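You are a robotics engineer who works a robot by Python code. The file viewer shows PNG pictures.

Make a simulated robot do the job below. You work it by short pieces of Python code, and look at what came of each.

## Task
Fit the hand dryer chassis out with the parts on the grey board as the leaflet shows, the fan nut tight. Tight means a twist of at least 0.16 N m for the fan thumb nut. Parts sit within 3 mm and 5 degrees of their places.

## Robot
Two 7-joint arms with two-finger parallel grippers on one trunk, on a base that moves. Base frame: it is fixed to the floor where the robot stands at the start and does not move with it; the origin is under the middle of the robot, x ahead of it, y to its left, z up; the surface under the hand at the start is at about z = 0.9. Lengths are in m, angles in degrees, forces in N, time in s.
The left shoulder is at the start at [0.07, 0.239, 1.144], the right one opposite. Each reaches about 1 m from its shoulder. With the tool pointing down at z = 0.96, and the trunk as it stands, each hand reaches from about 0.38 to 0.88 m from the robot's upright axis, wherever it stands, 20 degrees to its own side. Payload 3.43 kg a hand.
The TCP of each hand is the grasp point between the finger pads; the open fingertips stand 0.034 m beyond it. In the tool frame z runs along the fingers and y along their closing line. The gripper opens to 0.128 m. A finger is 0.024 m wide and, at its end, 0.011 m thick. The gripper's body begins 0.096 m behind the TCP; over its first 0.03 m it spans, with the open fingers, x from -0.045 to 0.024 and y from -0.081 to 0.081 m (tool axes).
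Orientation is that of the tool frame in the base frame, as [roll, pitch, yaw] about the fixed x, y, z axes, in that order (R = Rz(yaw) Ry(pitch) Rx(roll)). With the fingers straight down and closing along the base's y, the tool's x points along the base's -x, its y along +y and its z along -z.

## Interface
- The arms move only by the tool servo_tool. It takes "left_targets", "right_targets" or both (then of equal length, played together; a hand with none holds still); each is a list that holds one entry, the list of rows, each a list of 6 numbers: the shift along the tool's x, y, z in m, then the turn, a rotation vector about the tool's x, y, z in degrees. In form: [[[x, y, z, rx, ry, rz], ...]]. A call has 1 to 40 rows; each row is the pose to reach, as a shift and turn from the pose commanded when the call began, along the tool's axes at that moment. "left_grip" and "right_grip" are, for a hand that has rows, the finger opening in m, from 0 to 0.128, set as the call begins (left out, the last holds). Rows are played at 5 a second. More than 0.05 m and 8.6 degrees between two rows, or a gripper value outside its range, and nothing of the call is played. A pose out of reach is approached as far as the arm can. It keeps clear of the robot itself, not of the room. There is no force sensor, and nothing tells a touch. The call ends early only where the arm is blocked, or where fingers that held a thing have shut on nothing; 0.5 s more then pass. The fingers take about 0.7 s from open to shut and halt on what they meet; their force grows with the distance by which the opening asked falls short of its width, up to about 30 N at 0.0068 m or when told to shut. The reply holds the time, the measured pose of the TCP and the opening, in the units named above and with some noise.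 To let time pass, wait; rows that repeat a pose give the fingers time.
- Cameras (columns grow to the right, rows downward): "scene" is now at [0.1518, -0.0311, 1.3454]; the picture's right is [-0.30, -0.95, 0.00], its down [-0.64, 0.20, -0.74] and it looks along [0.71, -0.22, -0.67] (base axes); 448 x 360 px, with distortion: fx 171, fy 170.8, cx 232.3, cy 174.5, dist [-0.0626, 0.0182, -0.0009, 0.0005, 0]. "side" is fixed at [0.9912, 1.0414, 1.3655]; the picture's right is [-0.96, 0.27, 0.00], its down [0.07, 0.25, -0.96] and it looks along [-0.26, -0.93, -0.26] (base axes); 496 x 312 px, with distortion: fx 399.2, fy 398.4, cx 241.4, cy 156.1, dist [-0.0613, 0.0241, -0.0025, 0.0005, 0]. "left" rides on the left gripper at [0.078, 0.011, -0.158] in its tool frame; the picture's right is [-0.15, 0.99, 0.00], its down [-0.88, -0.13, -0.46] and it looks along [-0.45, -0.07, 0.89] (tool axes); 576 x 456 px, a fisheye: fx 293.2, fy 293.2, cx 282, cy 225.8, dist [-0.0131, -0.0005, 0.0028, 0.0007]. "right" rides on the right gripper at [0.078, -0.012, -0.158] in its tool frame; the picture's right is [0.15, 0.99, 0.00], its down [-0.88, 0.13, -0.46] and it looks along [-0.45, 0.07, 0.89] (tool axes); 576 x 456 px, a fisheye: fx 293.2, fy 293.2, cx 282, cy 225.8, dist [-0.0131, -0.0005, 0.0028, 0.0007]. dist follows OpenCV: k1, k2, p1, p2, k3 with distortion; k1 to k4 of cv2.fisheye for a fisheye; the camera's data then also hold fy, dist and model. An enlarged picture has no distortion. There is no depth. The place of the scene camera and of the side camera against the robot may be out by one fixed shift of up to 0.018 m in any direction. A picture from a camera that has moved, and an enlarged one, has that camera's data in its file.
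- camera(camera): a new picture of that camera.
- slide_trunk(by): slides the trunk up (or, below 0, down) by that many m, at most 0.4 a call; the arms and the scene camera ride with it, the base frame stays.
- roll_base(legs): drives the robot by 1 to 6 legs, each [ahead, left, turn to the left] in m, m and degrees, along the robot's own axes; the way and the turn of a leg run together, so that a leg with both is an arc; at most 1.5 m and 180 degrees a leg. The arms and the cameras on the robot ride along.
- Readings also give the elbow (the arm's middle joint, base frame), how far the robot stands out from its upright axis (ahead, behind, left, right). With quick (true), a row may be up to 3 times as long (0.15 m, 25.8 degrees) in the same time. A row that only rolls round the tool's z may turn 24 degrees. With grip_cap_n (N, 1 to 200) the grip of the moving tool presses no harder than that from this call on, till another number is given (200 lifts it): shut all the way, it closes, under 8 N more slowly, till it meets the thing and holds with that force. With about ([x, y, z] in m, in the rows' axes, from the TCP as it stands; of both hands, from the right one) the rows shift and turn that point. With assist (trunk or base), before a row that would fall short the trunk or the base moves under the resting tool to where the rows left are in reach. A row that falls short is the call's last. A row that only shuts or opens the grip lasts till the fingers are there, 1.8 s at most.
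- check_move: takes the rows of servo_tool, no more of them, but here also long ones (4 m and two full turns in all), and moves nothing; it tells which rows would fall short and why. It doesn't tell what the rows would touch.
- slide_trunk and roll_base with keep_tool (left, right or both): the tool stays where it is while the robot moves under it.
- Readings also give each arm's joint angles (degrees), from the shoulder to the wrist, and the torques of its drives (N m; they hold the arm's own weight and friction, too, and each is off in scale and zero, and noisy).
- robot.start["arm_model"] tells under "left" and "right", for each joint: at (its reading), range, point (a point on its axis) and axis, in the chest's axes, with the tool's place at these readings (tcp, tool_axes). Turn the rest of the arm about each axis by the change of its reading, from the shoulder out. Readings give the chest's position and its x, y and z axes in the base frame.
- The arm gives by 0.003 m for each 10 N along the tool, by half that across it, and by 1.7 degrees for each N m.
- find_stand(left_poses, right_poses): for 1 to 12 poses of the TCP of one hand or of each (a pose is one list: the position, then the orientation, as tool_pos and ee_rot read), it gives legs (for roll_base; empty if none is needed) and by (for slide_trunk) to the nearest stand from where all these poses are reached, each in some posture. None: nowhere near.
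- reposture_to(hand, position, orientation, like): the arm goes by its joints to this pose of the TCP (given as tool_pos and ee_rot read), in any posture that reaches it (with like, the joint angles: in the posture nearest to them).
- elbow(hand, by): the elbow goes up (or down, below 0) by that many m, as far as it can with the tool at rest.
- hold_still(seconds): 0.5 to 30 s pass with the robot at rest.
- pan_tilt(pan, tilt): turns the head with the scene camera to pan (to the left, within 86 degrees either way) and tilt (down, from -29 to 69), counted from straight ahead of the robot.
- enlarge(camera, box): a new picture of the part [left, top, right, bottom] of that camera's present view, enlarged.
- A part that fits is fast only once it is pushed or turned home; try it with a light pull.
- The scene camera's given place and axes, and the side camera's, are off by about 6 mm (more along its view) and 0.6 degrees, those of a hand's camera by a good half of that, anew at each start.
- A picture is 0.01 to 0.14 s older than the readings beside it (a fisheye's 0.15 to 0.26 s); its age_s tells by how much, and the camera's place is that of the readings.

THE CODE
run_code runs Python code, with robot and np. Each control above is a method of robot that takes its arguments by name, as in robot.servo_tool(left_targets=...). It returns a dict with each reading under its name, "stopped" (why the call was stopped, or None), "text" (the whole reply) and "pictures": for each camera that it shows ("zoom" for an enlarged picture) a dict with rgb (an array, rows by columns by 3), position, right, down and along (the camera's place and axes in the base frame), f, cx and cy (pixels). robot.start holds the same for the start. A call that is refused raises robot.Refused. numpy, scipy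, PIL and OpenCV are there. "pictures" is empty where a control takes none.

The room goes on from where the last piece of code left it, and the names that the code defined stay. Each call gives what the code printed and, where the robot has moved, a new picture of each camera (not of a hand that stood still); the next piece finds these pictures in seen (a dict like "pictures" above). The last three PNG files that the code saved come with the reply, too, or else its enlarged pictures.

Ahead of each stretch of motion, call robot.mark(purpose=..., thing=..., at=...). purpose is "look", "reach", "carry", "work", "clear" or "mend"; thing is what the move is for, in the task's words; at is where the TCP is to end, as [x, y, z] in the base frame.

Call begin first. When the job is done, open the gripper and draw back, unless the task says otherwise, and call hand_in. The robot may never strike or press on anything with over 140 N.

Request:
begin()

```text
The code runs in /workdir/runs/start0.
clock: 0.0
left_tool_pos: [0.4237, 0.1242, 1.2282]
left_ee_rot: [180.0, 0.0, -179.9]
left_grip_width: 0.128
left_joint angles: [115.5, 30.4, -67.0, 111.9, 126.3, -112.1, 93.4]
left_joint torques: [19.73, -1.24, 5.99, -4.45, -0.13, 0.08, -0.05]
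left_elbow: [0.4118, 0.4316, 1.3231]
right_tool_pos: [0.4339, -0.2937, 1.2227]
right_ee_rot: [-180.0, -0.1, -180.0]
right_grip_width: 0.1279
right_joint angles: [121.9, 53.1, -77.1, 113.4, -54.3, 115.2, -109.2]
right_joint torques: [18.06, -6.31, 5.53, -5.99, -0.1, -0.01, -0.01]
right_elbow: [0.3031, -0.5591, 1.3004]
trunk travel left (down, up): [-0.624, 0.316]
robot x, y, heading: [0.0022, 0.0004, 0.1]
stands out: [0.505, 0.299, 0.508, 0.641]
chest position: [0.0035, -0.0003, 1.1431]
chest axes: [[1.0, 0.0, -0.0035], [0.0, 1.0, 0.0007], [0.0035, -0.0007, 1.0]]
head pan, tilt: [-17.3, 41.7]
at 0 s; pictures: scene, right, left, side
```

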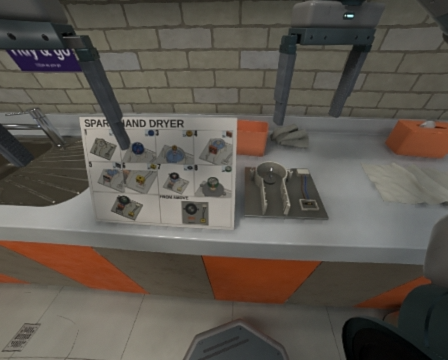

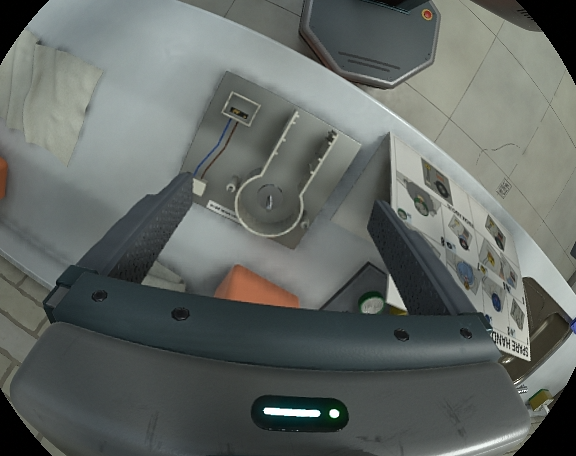

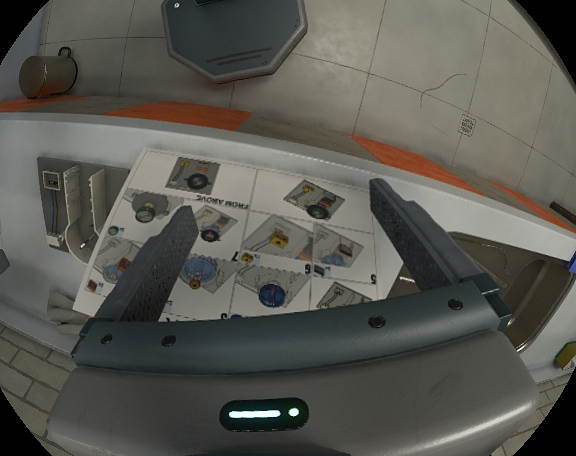

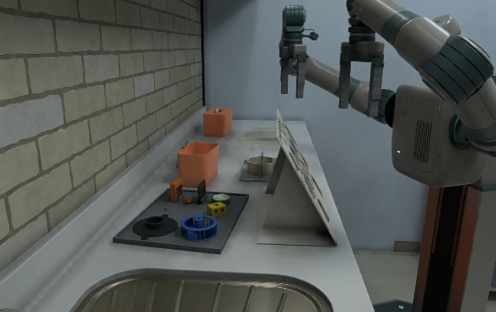

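```python
from PIL import Image
import cv2
def sv(p,name,scale=1):
    im=Image.fromarray(p['rgb'])
    if scale!=1: im=im.resize((int(im.width*scale),int(im.height*scale)),Image.LANCZOS)
    im.save(name)
r=robot.enlarge(camera='scene',box=[75,105,245,240]); print(r['text']); p=r['pictures']['zoom']; print(p['rgb'].shape, {k:v for k,v in p.items() if k!='rgb'})
sv(p,'a.png')
r=robot.enlarge(camera='side',box=[105,160,265,260]); sv(r['pictures']['zoom'],'b.png')
r=robot.enlarge(camera='right',box=[175,60,375,260]); sv(r['pictures']['zoom'],'c.png')
print(robot.start.keys())
print(robot.start['arm_model'])
```

```text
2.51 times; it has an f, cx and cy of its own
(358, 448, 3) {'position': array([ 0.1518, -0.0311,  1.3454]), 'right': array([-2.974e-01, -9.547e-01,  4.000e-04]), 'down': array([-0.6382,  0.1985, -0.7438]), 'along': array([ 0.7101, -0.2215, -0.6684]), 'f': 429.7, 'cx': 415.7, 'cy': 183.7, 'age_s': 0.017}
dict_keys(['stopped', 'text', 'clock', 'left_tool_pos', 'left_ee_rot', 'left_grip_width', 'left_joint angles', 'left_joint torques', 'left_elbow', 'right_tool_pos', 'right_ee_rot', 'right_grip_width', 'right_joint angles', 'right_joint torques', 'right_elbow', 'trunk travel left (down, up)', 'robot x, y, heading', 'stands out', 'chest position', 'chest axes', 'head pan, tilt', 'pictures', 'arm_model'])
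{'left': {'at': [115.52, 30.44, -66.97, 111.91, 126.35, -112.05, 93.43], 'range': [[-66.0, 170.0], [-23.0, 147.0], [-147.0, 147.0], [2.0, 144.0], [-164.0, 164.0], [-115.0, 115.0], [-172.0, 172.0]], 'point': [[0.066, 0.1641, 0.0005], [0.066, 0.2402, 0.0004], [0.1658, 0.3054, 0.0485], [0.4069, 0.4315, 0.1787], [0.4272, 0.3376, 0.2373], [0.414, 0.1259, 0.3233], [0.4144, 0.1258, 0.2683]], 'axis': [[0.0, -1.0, 0.0007], [-0.434, 0.0006, 0.9009], [-0.7767, -0.507, -0.3739], [0.578, -0.3378, -0.7428], [0.0576, 0.9249, -0.3757], [-0.9982, 0.0598, -0.006], [-0.006, 0.0007, 1.0]], 'slides': [False, False, False, False, False, False, False], 'tcp': [0.4154, 0.1257, 0.0873], 'tool_axes': [[-1.0, -0.0001, -0.006], [-0.0001, 1.0, -0.0007], [0.006, -0.0007, -1.0]]}, 'right': {'at': [121.88, 53.06, -77.08, 113.4, -54.29, 115.15, -109.16], 'range': [[-66.0, 170.0], [-23.0, 147.0], [-147.0, 147.0], [2.0, 144.0], [-164.0, 164.0], [-115.0, 115.0], [-172.0, 172.0]], 'point': [[0.066, -0.1625, 0.0007], [0.066, -0.2387, 0.0008], [0.1314, -0.3414, 0.0419], [0.3018, -0.5618, 0.1574], [0.3558, -0.486, 0.2207], [0.4232, -0.2903, 0.3183], [0.4235, -0.2903, 0.2633]], 'axis': [[0.0, -1.0, 0.0007], [0.5311, -0.0006, -0.8473], [0.5092, -0.799, 0.3198], [-0.6691, -0.1339, 0.731], [0.2945, 0.8553, 0.4262], [-0.9446, 0.3282, -0.0059], [0.0061, -0.0007, -1.0]], 'slides': [False, False, False, False, False, False, False], 'tcp': [0.4246, -0.2904, 0.0823], 'tool_axes': [[-1.0, 0.0001, -0.0061], [0.0001, 1.0, -0.0007], [0.0061, -0.0007, -1.0]]}}
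at 0 s; pictures: a.png, b.png, c.png
```

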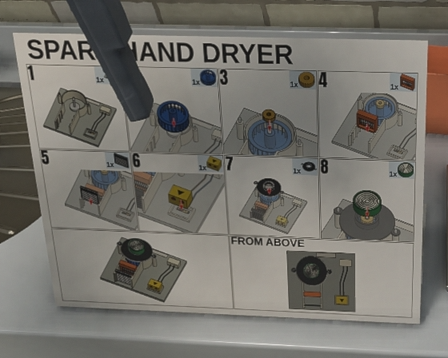

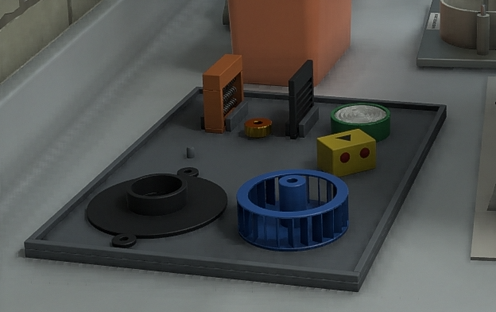

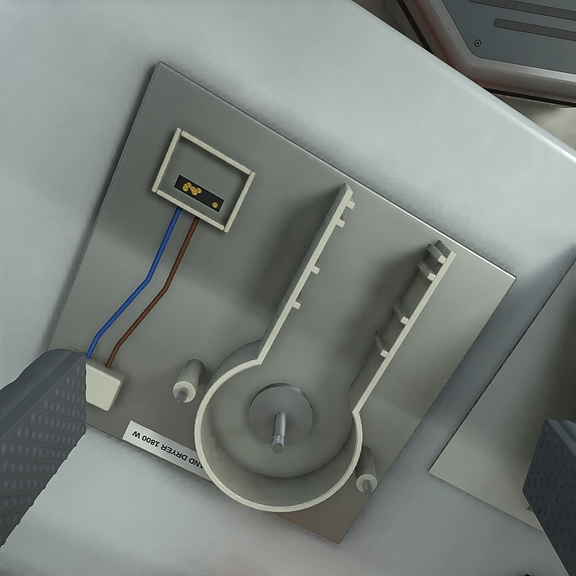

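```python
def zoom(cam,box,name,scale=2):
    r=robot.enlarge(camera=cam,box=box); p=r['pictures']['zoom']; sv(p,name,scale); print(r['text']); return p
zoom('scene',[82,125,162,170],'a.png',2.4)
zoom('scene',[157,125,237,170],'b.png',2.4)
zoom('scene',[86,158,162,200],'c.png',2.4)
```

```text
5.21 times; it has an f, cx and cy of its own
5.51 times; it has an f, cx and cy of its own
5.50 times; it has an f, cx and cy of its own
at 0 s; pictures: a.png, b.png, c.png
```

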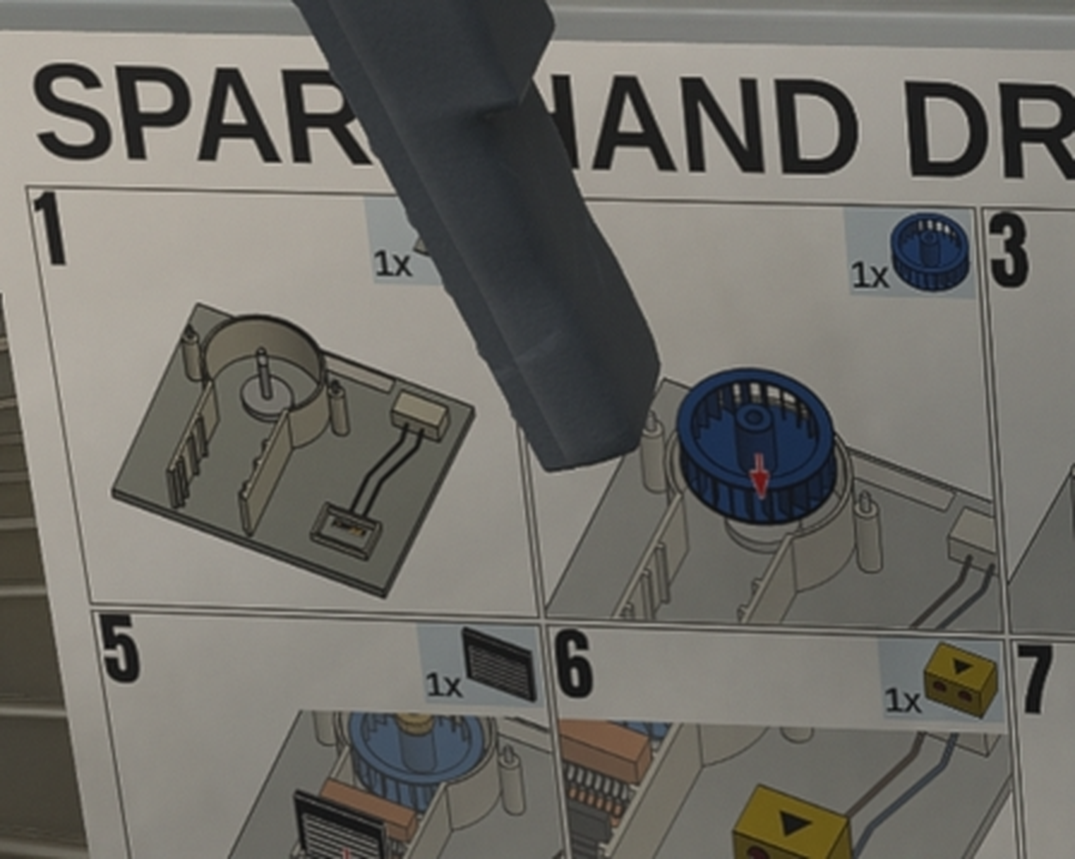

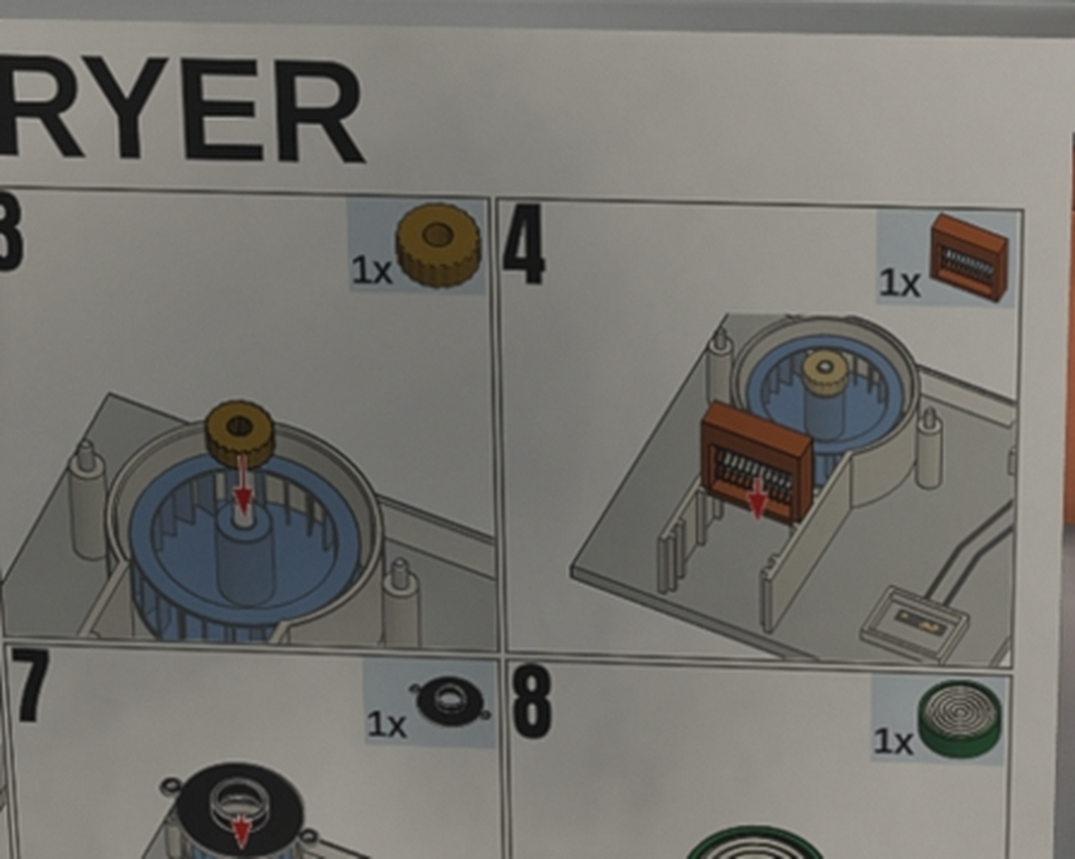

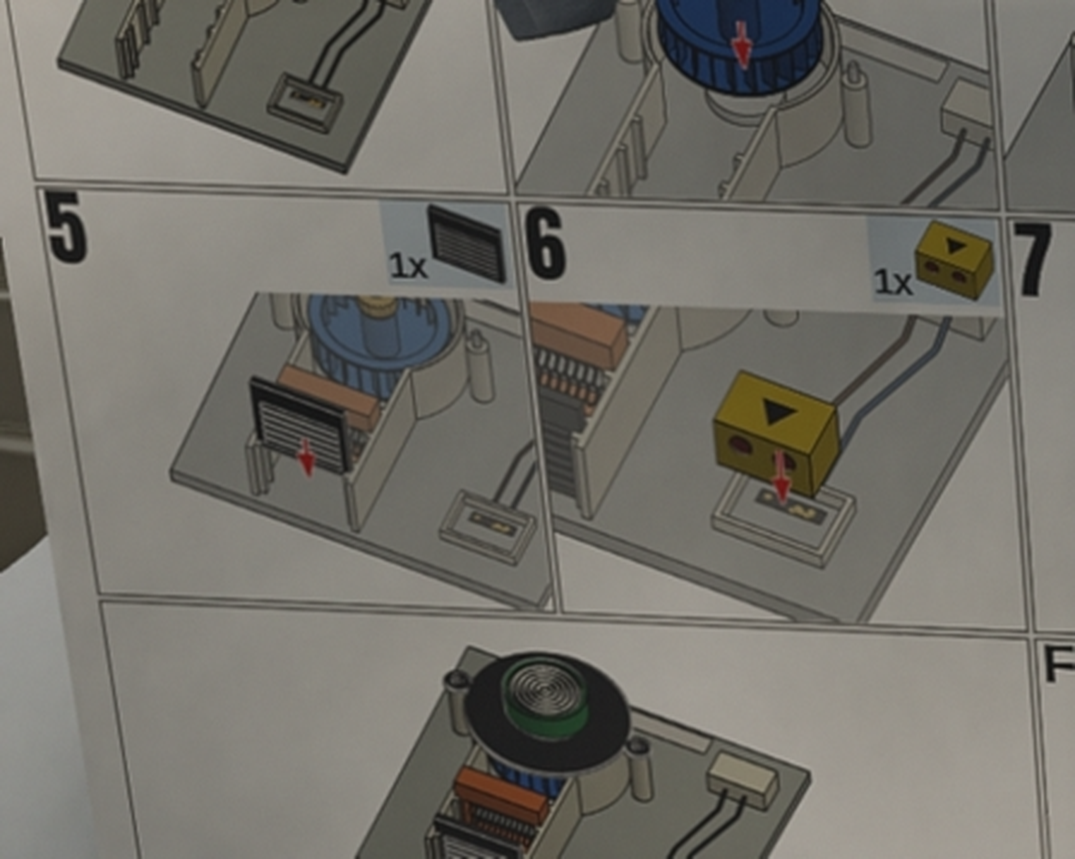

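```python
zoom('scene',[157,158,237,200],'a.png',2.4)
zoom('scene',[90,188,162,232],'b.png',2.4)
zoom('scene',[160,188,232,232],'c.png',2.4)
```

```text
5.52 times; it has an f, cx and cy of its own
5.77 times; it has an f, cx and cy of its own
6.10 times; it has an f, cx and cy of its own
at 0 s; pictures: a.png, b.png, c.png
```

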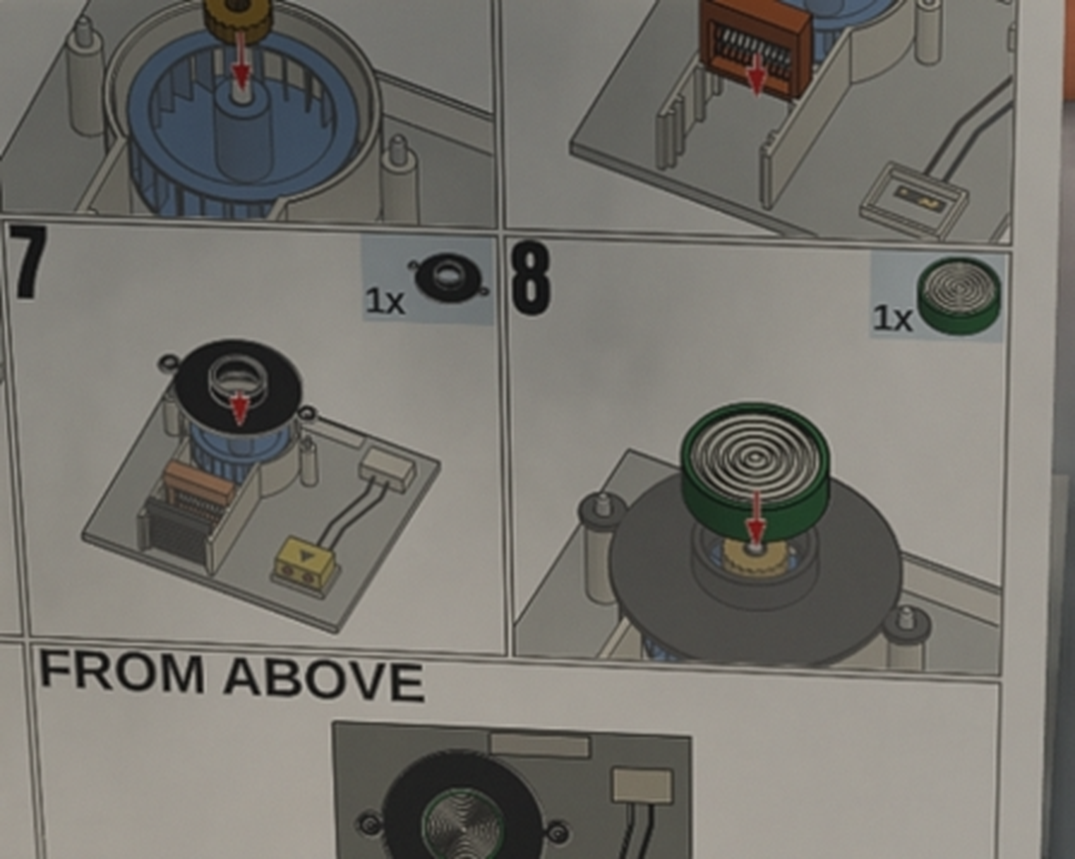

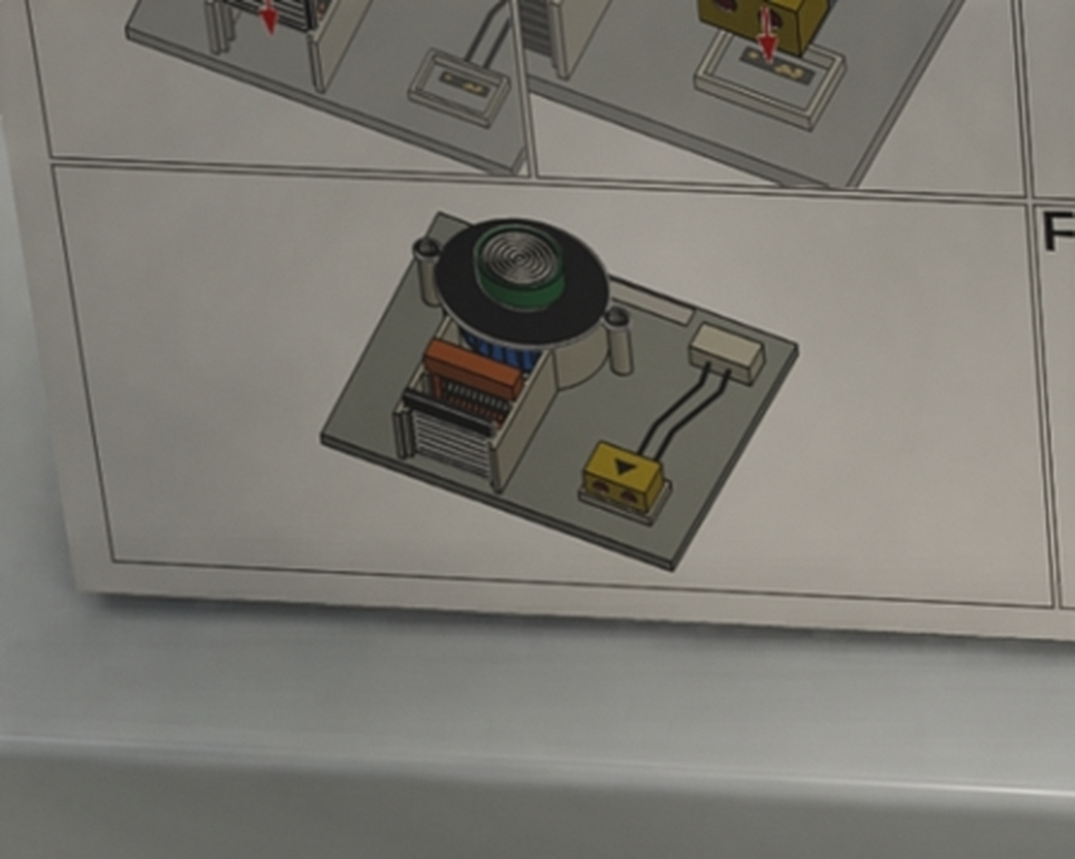

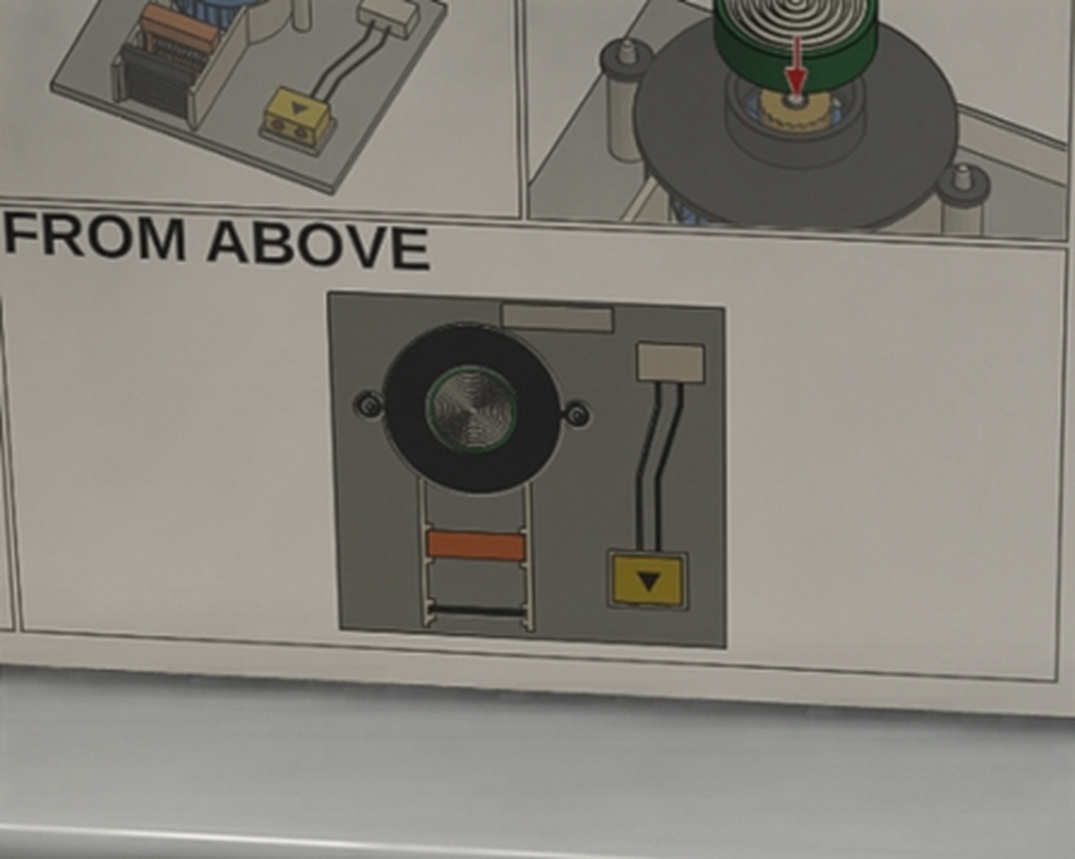

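```python
Z={}
Z['s1']=zoom('side',[160,170,240,220],'a.png',2.4)
Z['s2']=zoom('side',[125,200,205,250],'b.png',2.4)
Z['s3']=zoom('side',[165,198,245,248],'c.png',2.4)
```

```text
6.17 times; it has an f, cx and cy of its own
6.10 times; it has an f, cx and cy of its own
6.15 times; it has an f, cx and cy of its own
at 0 s; pictures: a.png, b.png, c.png
```

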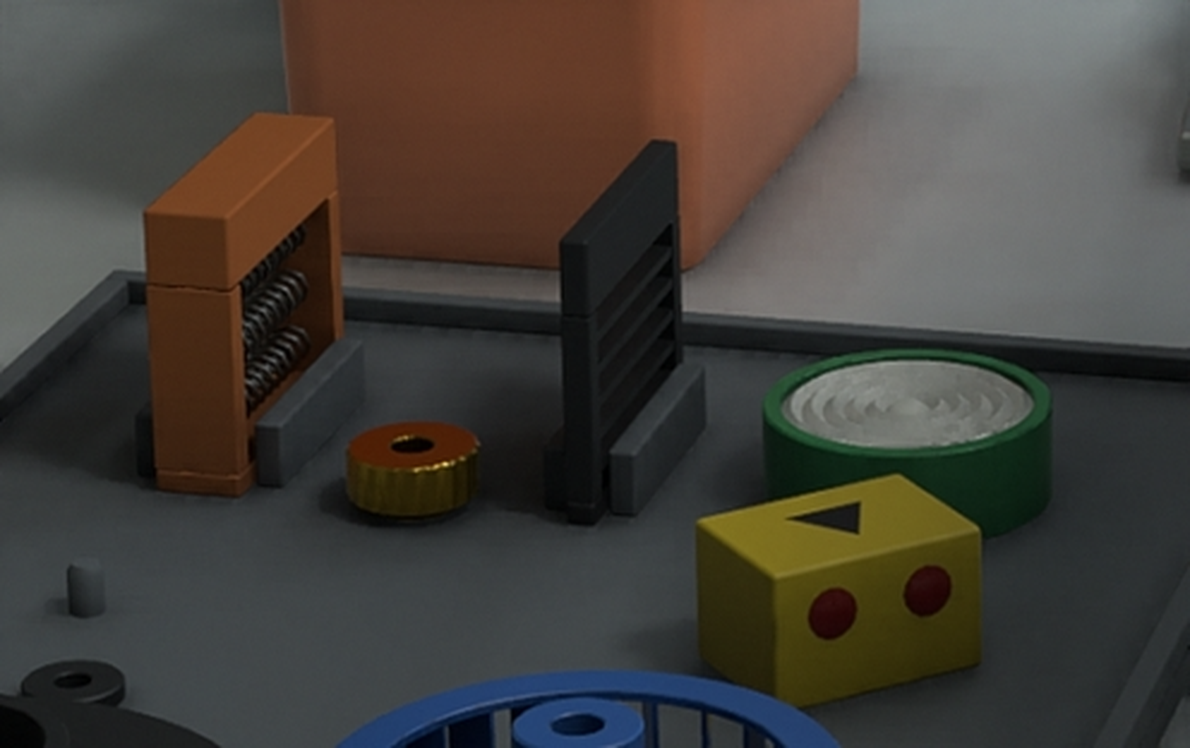

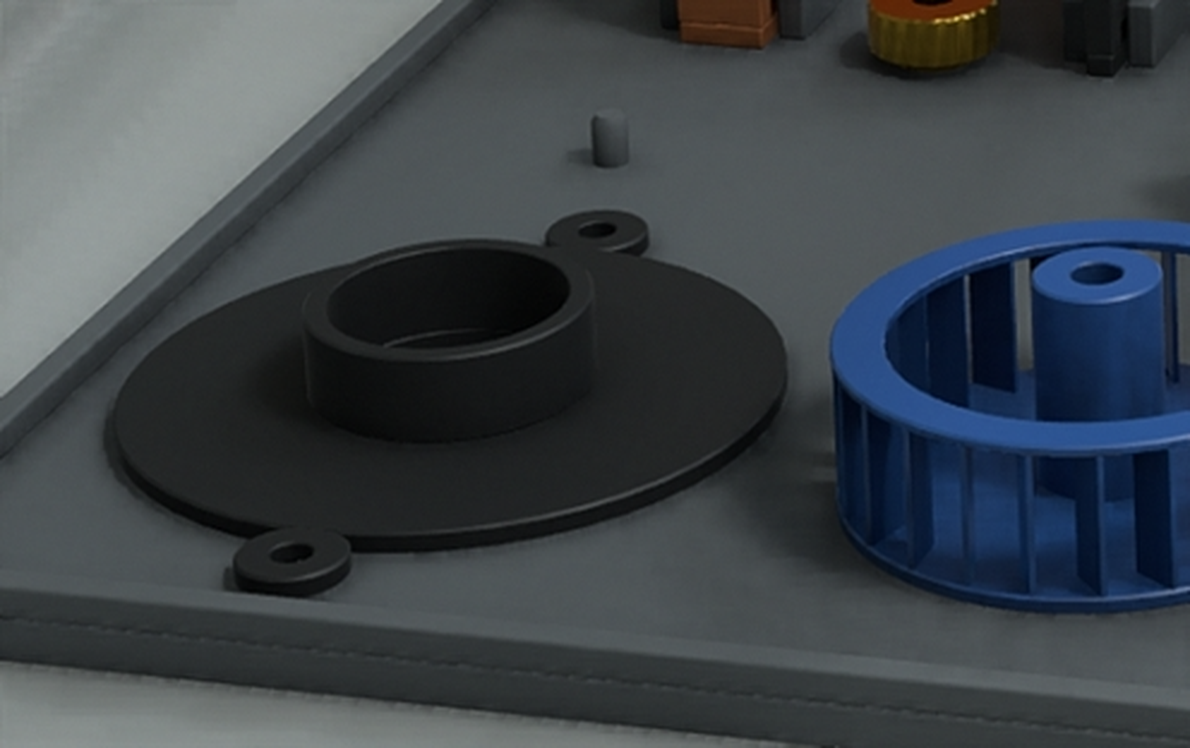

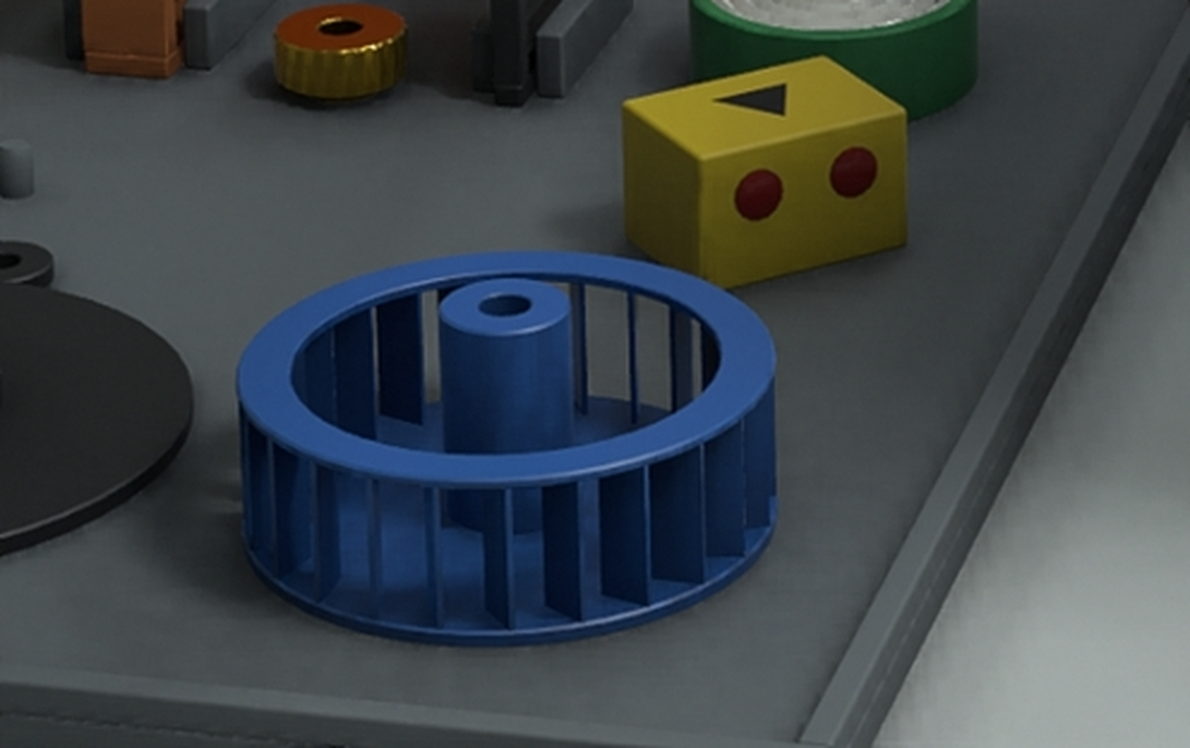

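```python
Z['c1']=zoom('scene',[240,152,330,226],'a.png',2.4)
Z['c2']=zoom('side',[220,140,300,190],'b.png',2.4)
Z['c3']=zoom('right',[175,60,375,260],'c.png',2)
```

```text
4.72 times; it has an f, cx and cy of its own
6.18 times; it has an f, cx and cy of its own
2.43 times; it has an f, cx and cy of its own
at 0 s; pictures: a.png, b.png, c.png
```

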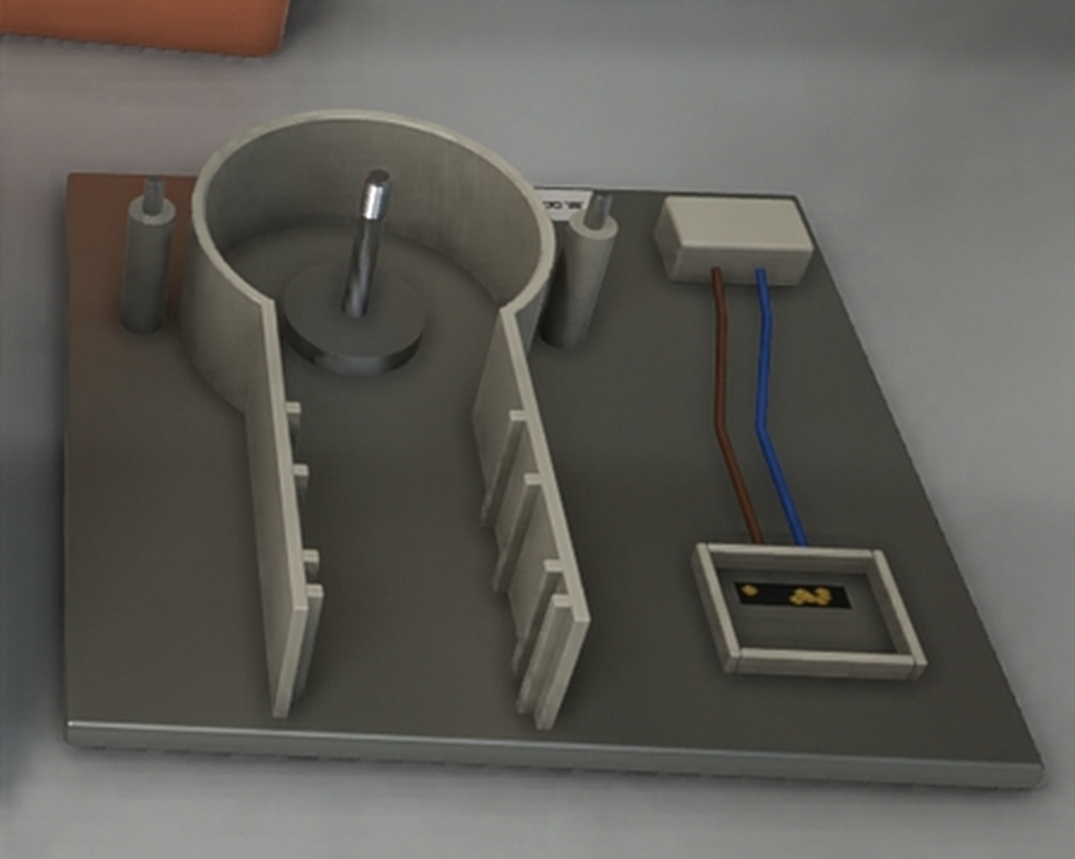

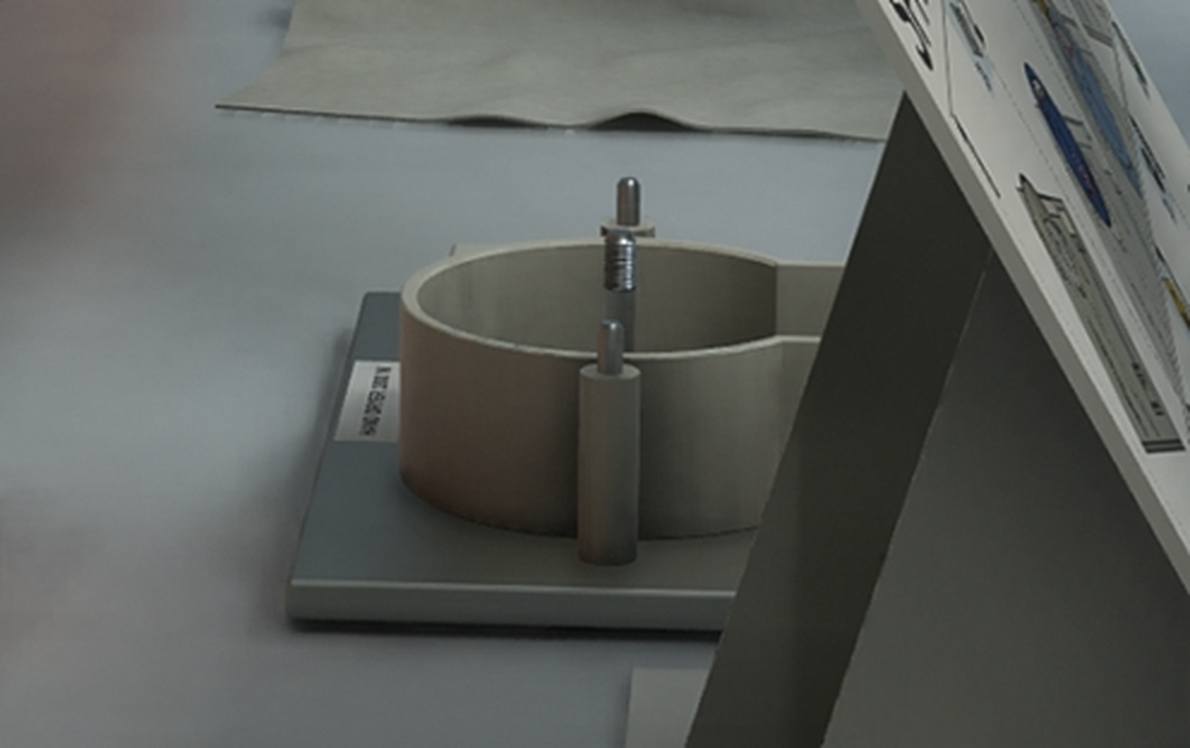

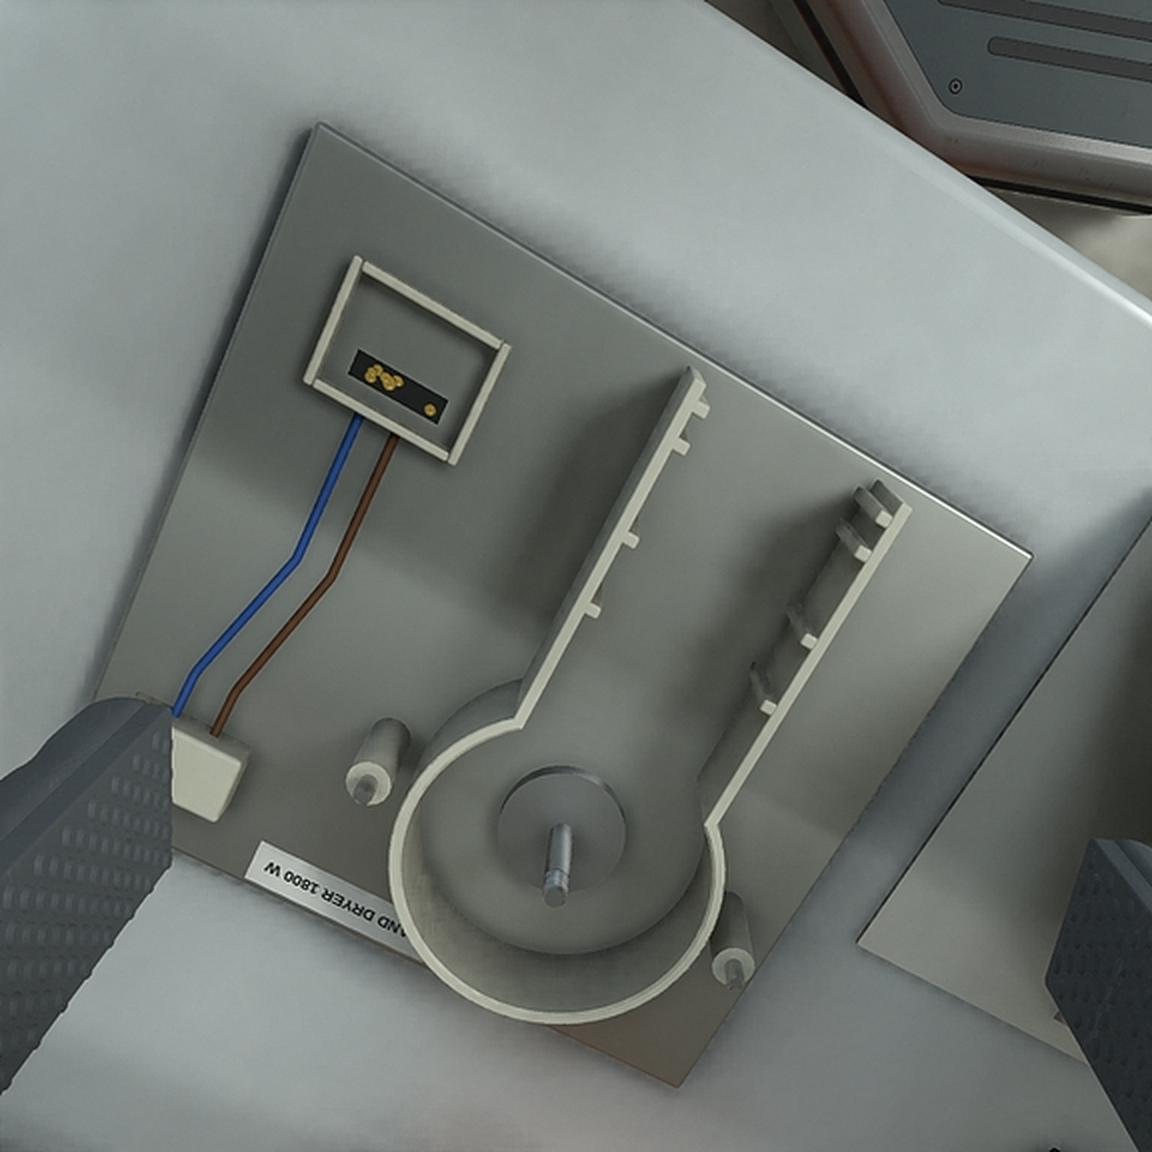

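```python
np.set_printoptions(precision=4,suppress=True,linewidth=160)
from scipy.spatial.transform import Rotation as Rot, Slerp
from scipy.optimize import least_squares
def ray(p,uv,s=1):
    u=(uv[0]+.5)/s-.5; v=(uv[1]+.5)/s-.5
    d=np.array(p['right'])*(u-p['cx'])/p['f']+np.array(p['down'])*(v-p['cy'])/p.get('fy',p['f'])+np.array(p['along'])
    return np.array(p['position']),d/np.linalg.norm(d)
def tri(rays):
    A=np.zeros((3,3));b=np.zeros(3)
    for o,d in rays:
        M=np.eye(3)-np.outer(d,d);A+=M;b+=M@o
    x=np.linalg.solve(A,b)
    return x,np.array([np.linalg.norm(np.cross(x-o,d)) for o,d in rays])
def atz(r,z):
    o,d=r; return o+d*(z-o[2])/d[2]
pts={'shaft':[(378,177),(620,236),(556,896)],
'pinL':[(154,180),(610,323),(737,980)],
'pinR':[(604,197),(628,180),(363,797)],
'postL':[(152,209),(609,371),(733,968)],
'postR':[(594,224),(628,228),(368,783)],
'cornerFarL':[(69,174),(290,582),(679,1086)],
'cornerNearL':[(69,724),None,(1031,556)],
'cornerNearR':[(1042,766),None,(320,124)],
'sockNL':[(733,658),None,(510,346)],
'sockNR':[(926,663),None,(356,257)],
'sockFL':[(696,545),None,(455,464)],
'sockFR':[(882,550),None,(305,381)],
'wallL':[(299,606),None,(907,507)],
'wallR':[(582,621),None,(700,383)],
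}
for k,v in pts.items():
    rs=[ray(Z[c],uv,s) for c,uv,s in zip(['c1','c2','c3'],v,[2.4,2.4,2]) if uv]
    print(k,*tri(rs), tri([rs[0],rs[-1]]))
for k in Z: print(k,{a:b for a,b in Z[k].items() if a!='rgb'})
for k,p in robot.start['pictures'].items(): print(k,{a:b for a,b in p.items() if a!='rgb'})
```

```text
shaft [ 0.5354 -0.294   0.9808] [0.0034 0.0018 0.0027] (array([ 0.5389, -0.2952,  0.9747]), array([0.0021, 0.0021]))
pinL [ 0.5582 -0.2327  0.9768] [0.0038 0.0022 0.0031] (array([ 0.5624, -0.233 ,  0.9699]), array([0.0023, 0.0023]))
pinR [ 0.5121 -0.3558  0.9776] [0.0031 0.002  0.0017] (array([ 0.5156, -0.3579,  0.9709]), array([0.001, 0.001]))
postL [ 0.5588 -0.2329  0.9652] [0.0036 0.0019 0.0029] (array([ 0.5638, -0.2334,  0.9577]), array([0.0017, 0.0017]))
postR [ 0.5124 -0.356   0.9655] [0.0027 0.0013 0.002 ] (array([ 0.5155, -0.3578,  0.9599]), array([0.0015, 0.0015]))
cornerFarL [ 0.6353 -0.2368  0.9181] [0.0035 0.0023 0.0025] (array([ 0.6404, -0.2371,  0.9106]), array([0.0017, 0.0017]))
cornerNearL [ 0.4261 -0.1575  0.9096] [0.0017 0.0017] (array([ 0.4261, -0.1575,  0.9096]), array([0.0017, 0.0017]))
cornerNearR [ 0.3381 -0.391   0.9138] [0.0003 0.0003] (array([ 0.3381, -0.391 ,  0.9138]), array([0.0003, 0.0003]))
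sockNL [ 0.3874 -0.331   0.9199] [0.0008 0.0008] (array([ 0.3874, -0.331 ,  0.9199]), array([0.0008, 0.0008]))
sockNR [ 0.3701 -0.3775  0.9217] [0.0004 0.0004] (array([ 0.3701, -0.3775,  0.9217]), array([0.0004, 0.0004]))
sockFL [ 0.4231 -0.3437  0.9207] [0.0012 0.0012] (array([ 0.4231, -0.3437,  0.9207]), array([0.0012, 0.0012]))
sockFR [ 0.4053 -0.3902  0.9229] [0.0004 0.0004] (array([ 0.4053, -0.3902,  0.9229]), array([0.0004, 0.0004]))
wallL [ 0.4111 -0.2109  0.9575] [0.002 0.002] (array([ 0.4111, -0.2109,  0.9575]), array([0.002, 0.002]))
wallR [ 0.3868 -0.2756  0.9575] [0.0013 0.0013] (array([ 0.3868, -0.2756,  0.9575]), array([0.0013, 0.0013]))
s1 {'position': array([0.9912, 1.0414, 1.3655]), 'right': array([-0.9621,  0.2727,  0.    ]), 'down': array([ 0.0718,  0.2532, -0.9648]), 'along': array([-0.2631, -0.9282, -0.2631]), 'f': 2463.7, 'cx': 504.8, 'cy': -86.0, 'age_s': 0.047}
s2 {'position': array([0.9912, 1.0414, 1.3655]), 'right': array([-0.9621,  0.2727,  0.    ]), 'down': array([ 0.0718,  0.2532, -0.9648]), 'along': array([-0.2631, -0.9282, -0.2631]), 'f': 2436.8, 'cx': 718.1, 'cy': -269.4, 'age_s': 0.047}
s3 {'position': array([0.9912, 1.0414, 1.3655]), 'right': array([-0.9621,  0.2727,  0.    ]), 'down': array([ 0.0718,  0.2532, -0.9648]), 'along': array([-0.2631, -0.9282, -0.2631]), 'f': 2453.1, 'cx': 473.0, 'cy': -258.8, 'age_s': 0.047}
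c1 {'position': array([ 0.1518, -0.0311,  1.3454]), 'right': array([-0.2974, -0.9547,  0.0004]), 'down': array([-0.6382,  0.1985, -0.7438]), 'along': array([ 0.7101, -0.2215, -0.6684]), 'f': 807.8, 'cx': -30.6, 'cy': 108.2, 'age_s': 0.017}
c2 {'position': array([0.9912, 1.0414, 1.3655]), 'right': array([-0.9621,  0.2727,  0.    ]), 'down': array([ 0.0718,  0.2532, -0.9648]), 'along': array([-0.2631, -0.9282, -0.2631]), 'f': 2468.9, 'cx': 132.6, 'cy': 100.3, 'age_s': 0.047}
c3 {'position': array([ 0.3547, -0.3034,  1.3797]), 'right': array([-0.1463,  0.9892,  0.0005]), 'down': array([0.8808, 0.13  , 0.4553]), 'along': array([ 0.4503,  0.0671, -0.8903]), 'f': 711.9, 'cx': 309.9, 'cy': 484.4, 'age_s': 0.213}
scene {'position': array([ 0.1518, -0.0311,  1.3454]), 'right': array([-0.2974, -0.9547,  0.0004]), 'down': array([-0.6382,  0.1985, -0.7438]), 'along': array([ 0.7101, -0.2215, -0.6684]), 'f': 171.0, 'cx': 232.3, 'cy': 174.5, 'fy': 170.8, 'dist': array([-0.0626,  0.0182, -0.0009,  0.0005,  0.    ]), 'model': 'radial', 'age_s': 0.017}
right {'position': array([ 0.3547, -0.3034,  1.3797]), 'right': array([-0.1463,  0.9892,  0.0005]), 'down': array([0.8808, 0.13  , 0.4553]), 'along': array([ 0.4503,  0.0671, -0.8903]), 'f': 293.2, 'cx': 282.0, 'cy': 225.8, 'fy': 293.2, 'dist': array([-0.0131, -0.0005,  0.0028,  0.0007]), 'model': 'fisheye', 'age_s': 0.213}
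left {'position': array([0.3477, 0.1353, 1.3865]), 'right': array([ 0.1463,  0.9892, -0.0001]), 'down': array([ 0.8808, -0.1303,  0.4551]), 'along': array([ 0.4503, -0.0666, -0.8905]), 'f': 293.2, 'cx': 282.0, 'cy': 225.8, 'fy': 293.2, 'dist': array([-0.0131, -0.0005,  0.0028,  0.0007]), 'model': 'fisheye', 'age_s': 0.192}
side {'position': array([0.9912, 1.0414, 1.3655]), 'right': array([-0.9621,  0.2727,  0.    ]), 'down': array([ 0.0718,  0.2532, -0.9648]), 'along': array([-0.2631, -0.9282, -0.2631]), 'f': 399.2, 'cx': 241.4, 'cy': 156.1, 'fy': 398.4, 'dist': array([-0.0613,  0.0241, -0.0025,  0.0005,  0.    ]), 'model': 'radial', 'age_s': 0.047}
at 0 s; pictures: none, as the robot has not moved
```

```python
Z['l1']=zoom('side',[100,95,360,265],'a.png',2.4)
Z['l2']=zoom('right',[300,240,420,340],'b.png',2)
Z['l3']=zoom('scene',[60,90,340,260],'c.png',2.4)
```

```text
1.81 times; it has an f, cx and cy of its own
4.08 times; it has an f, cx and cy of its own
1.52 times; it has an f, cx and cy of its own
at 0 s; pictures: a.png, b.png, c.png
```

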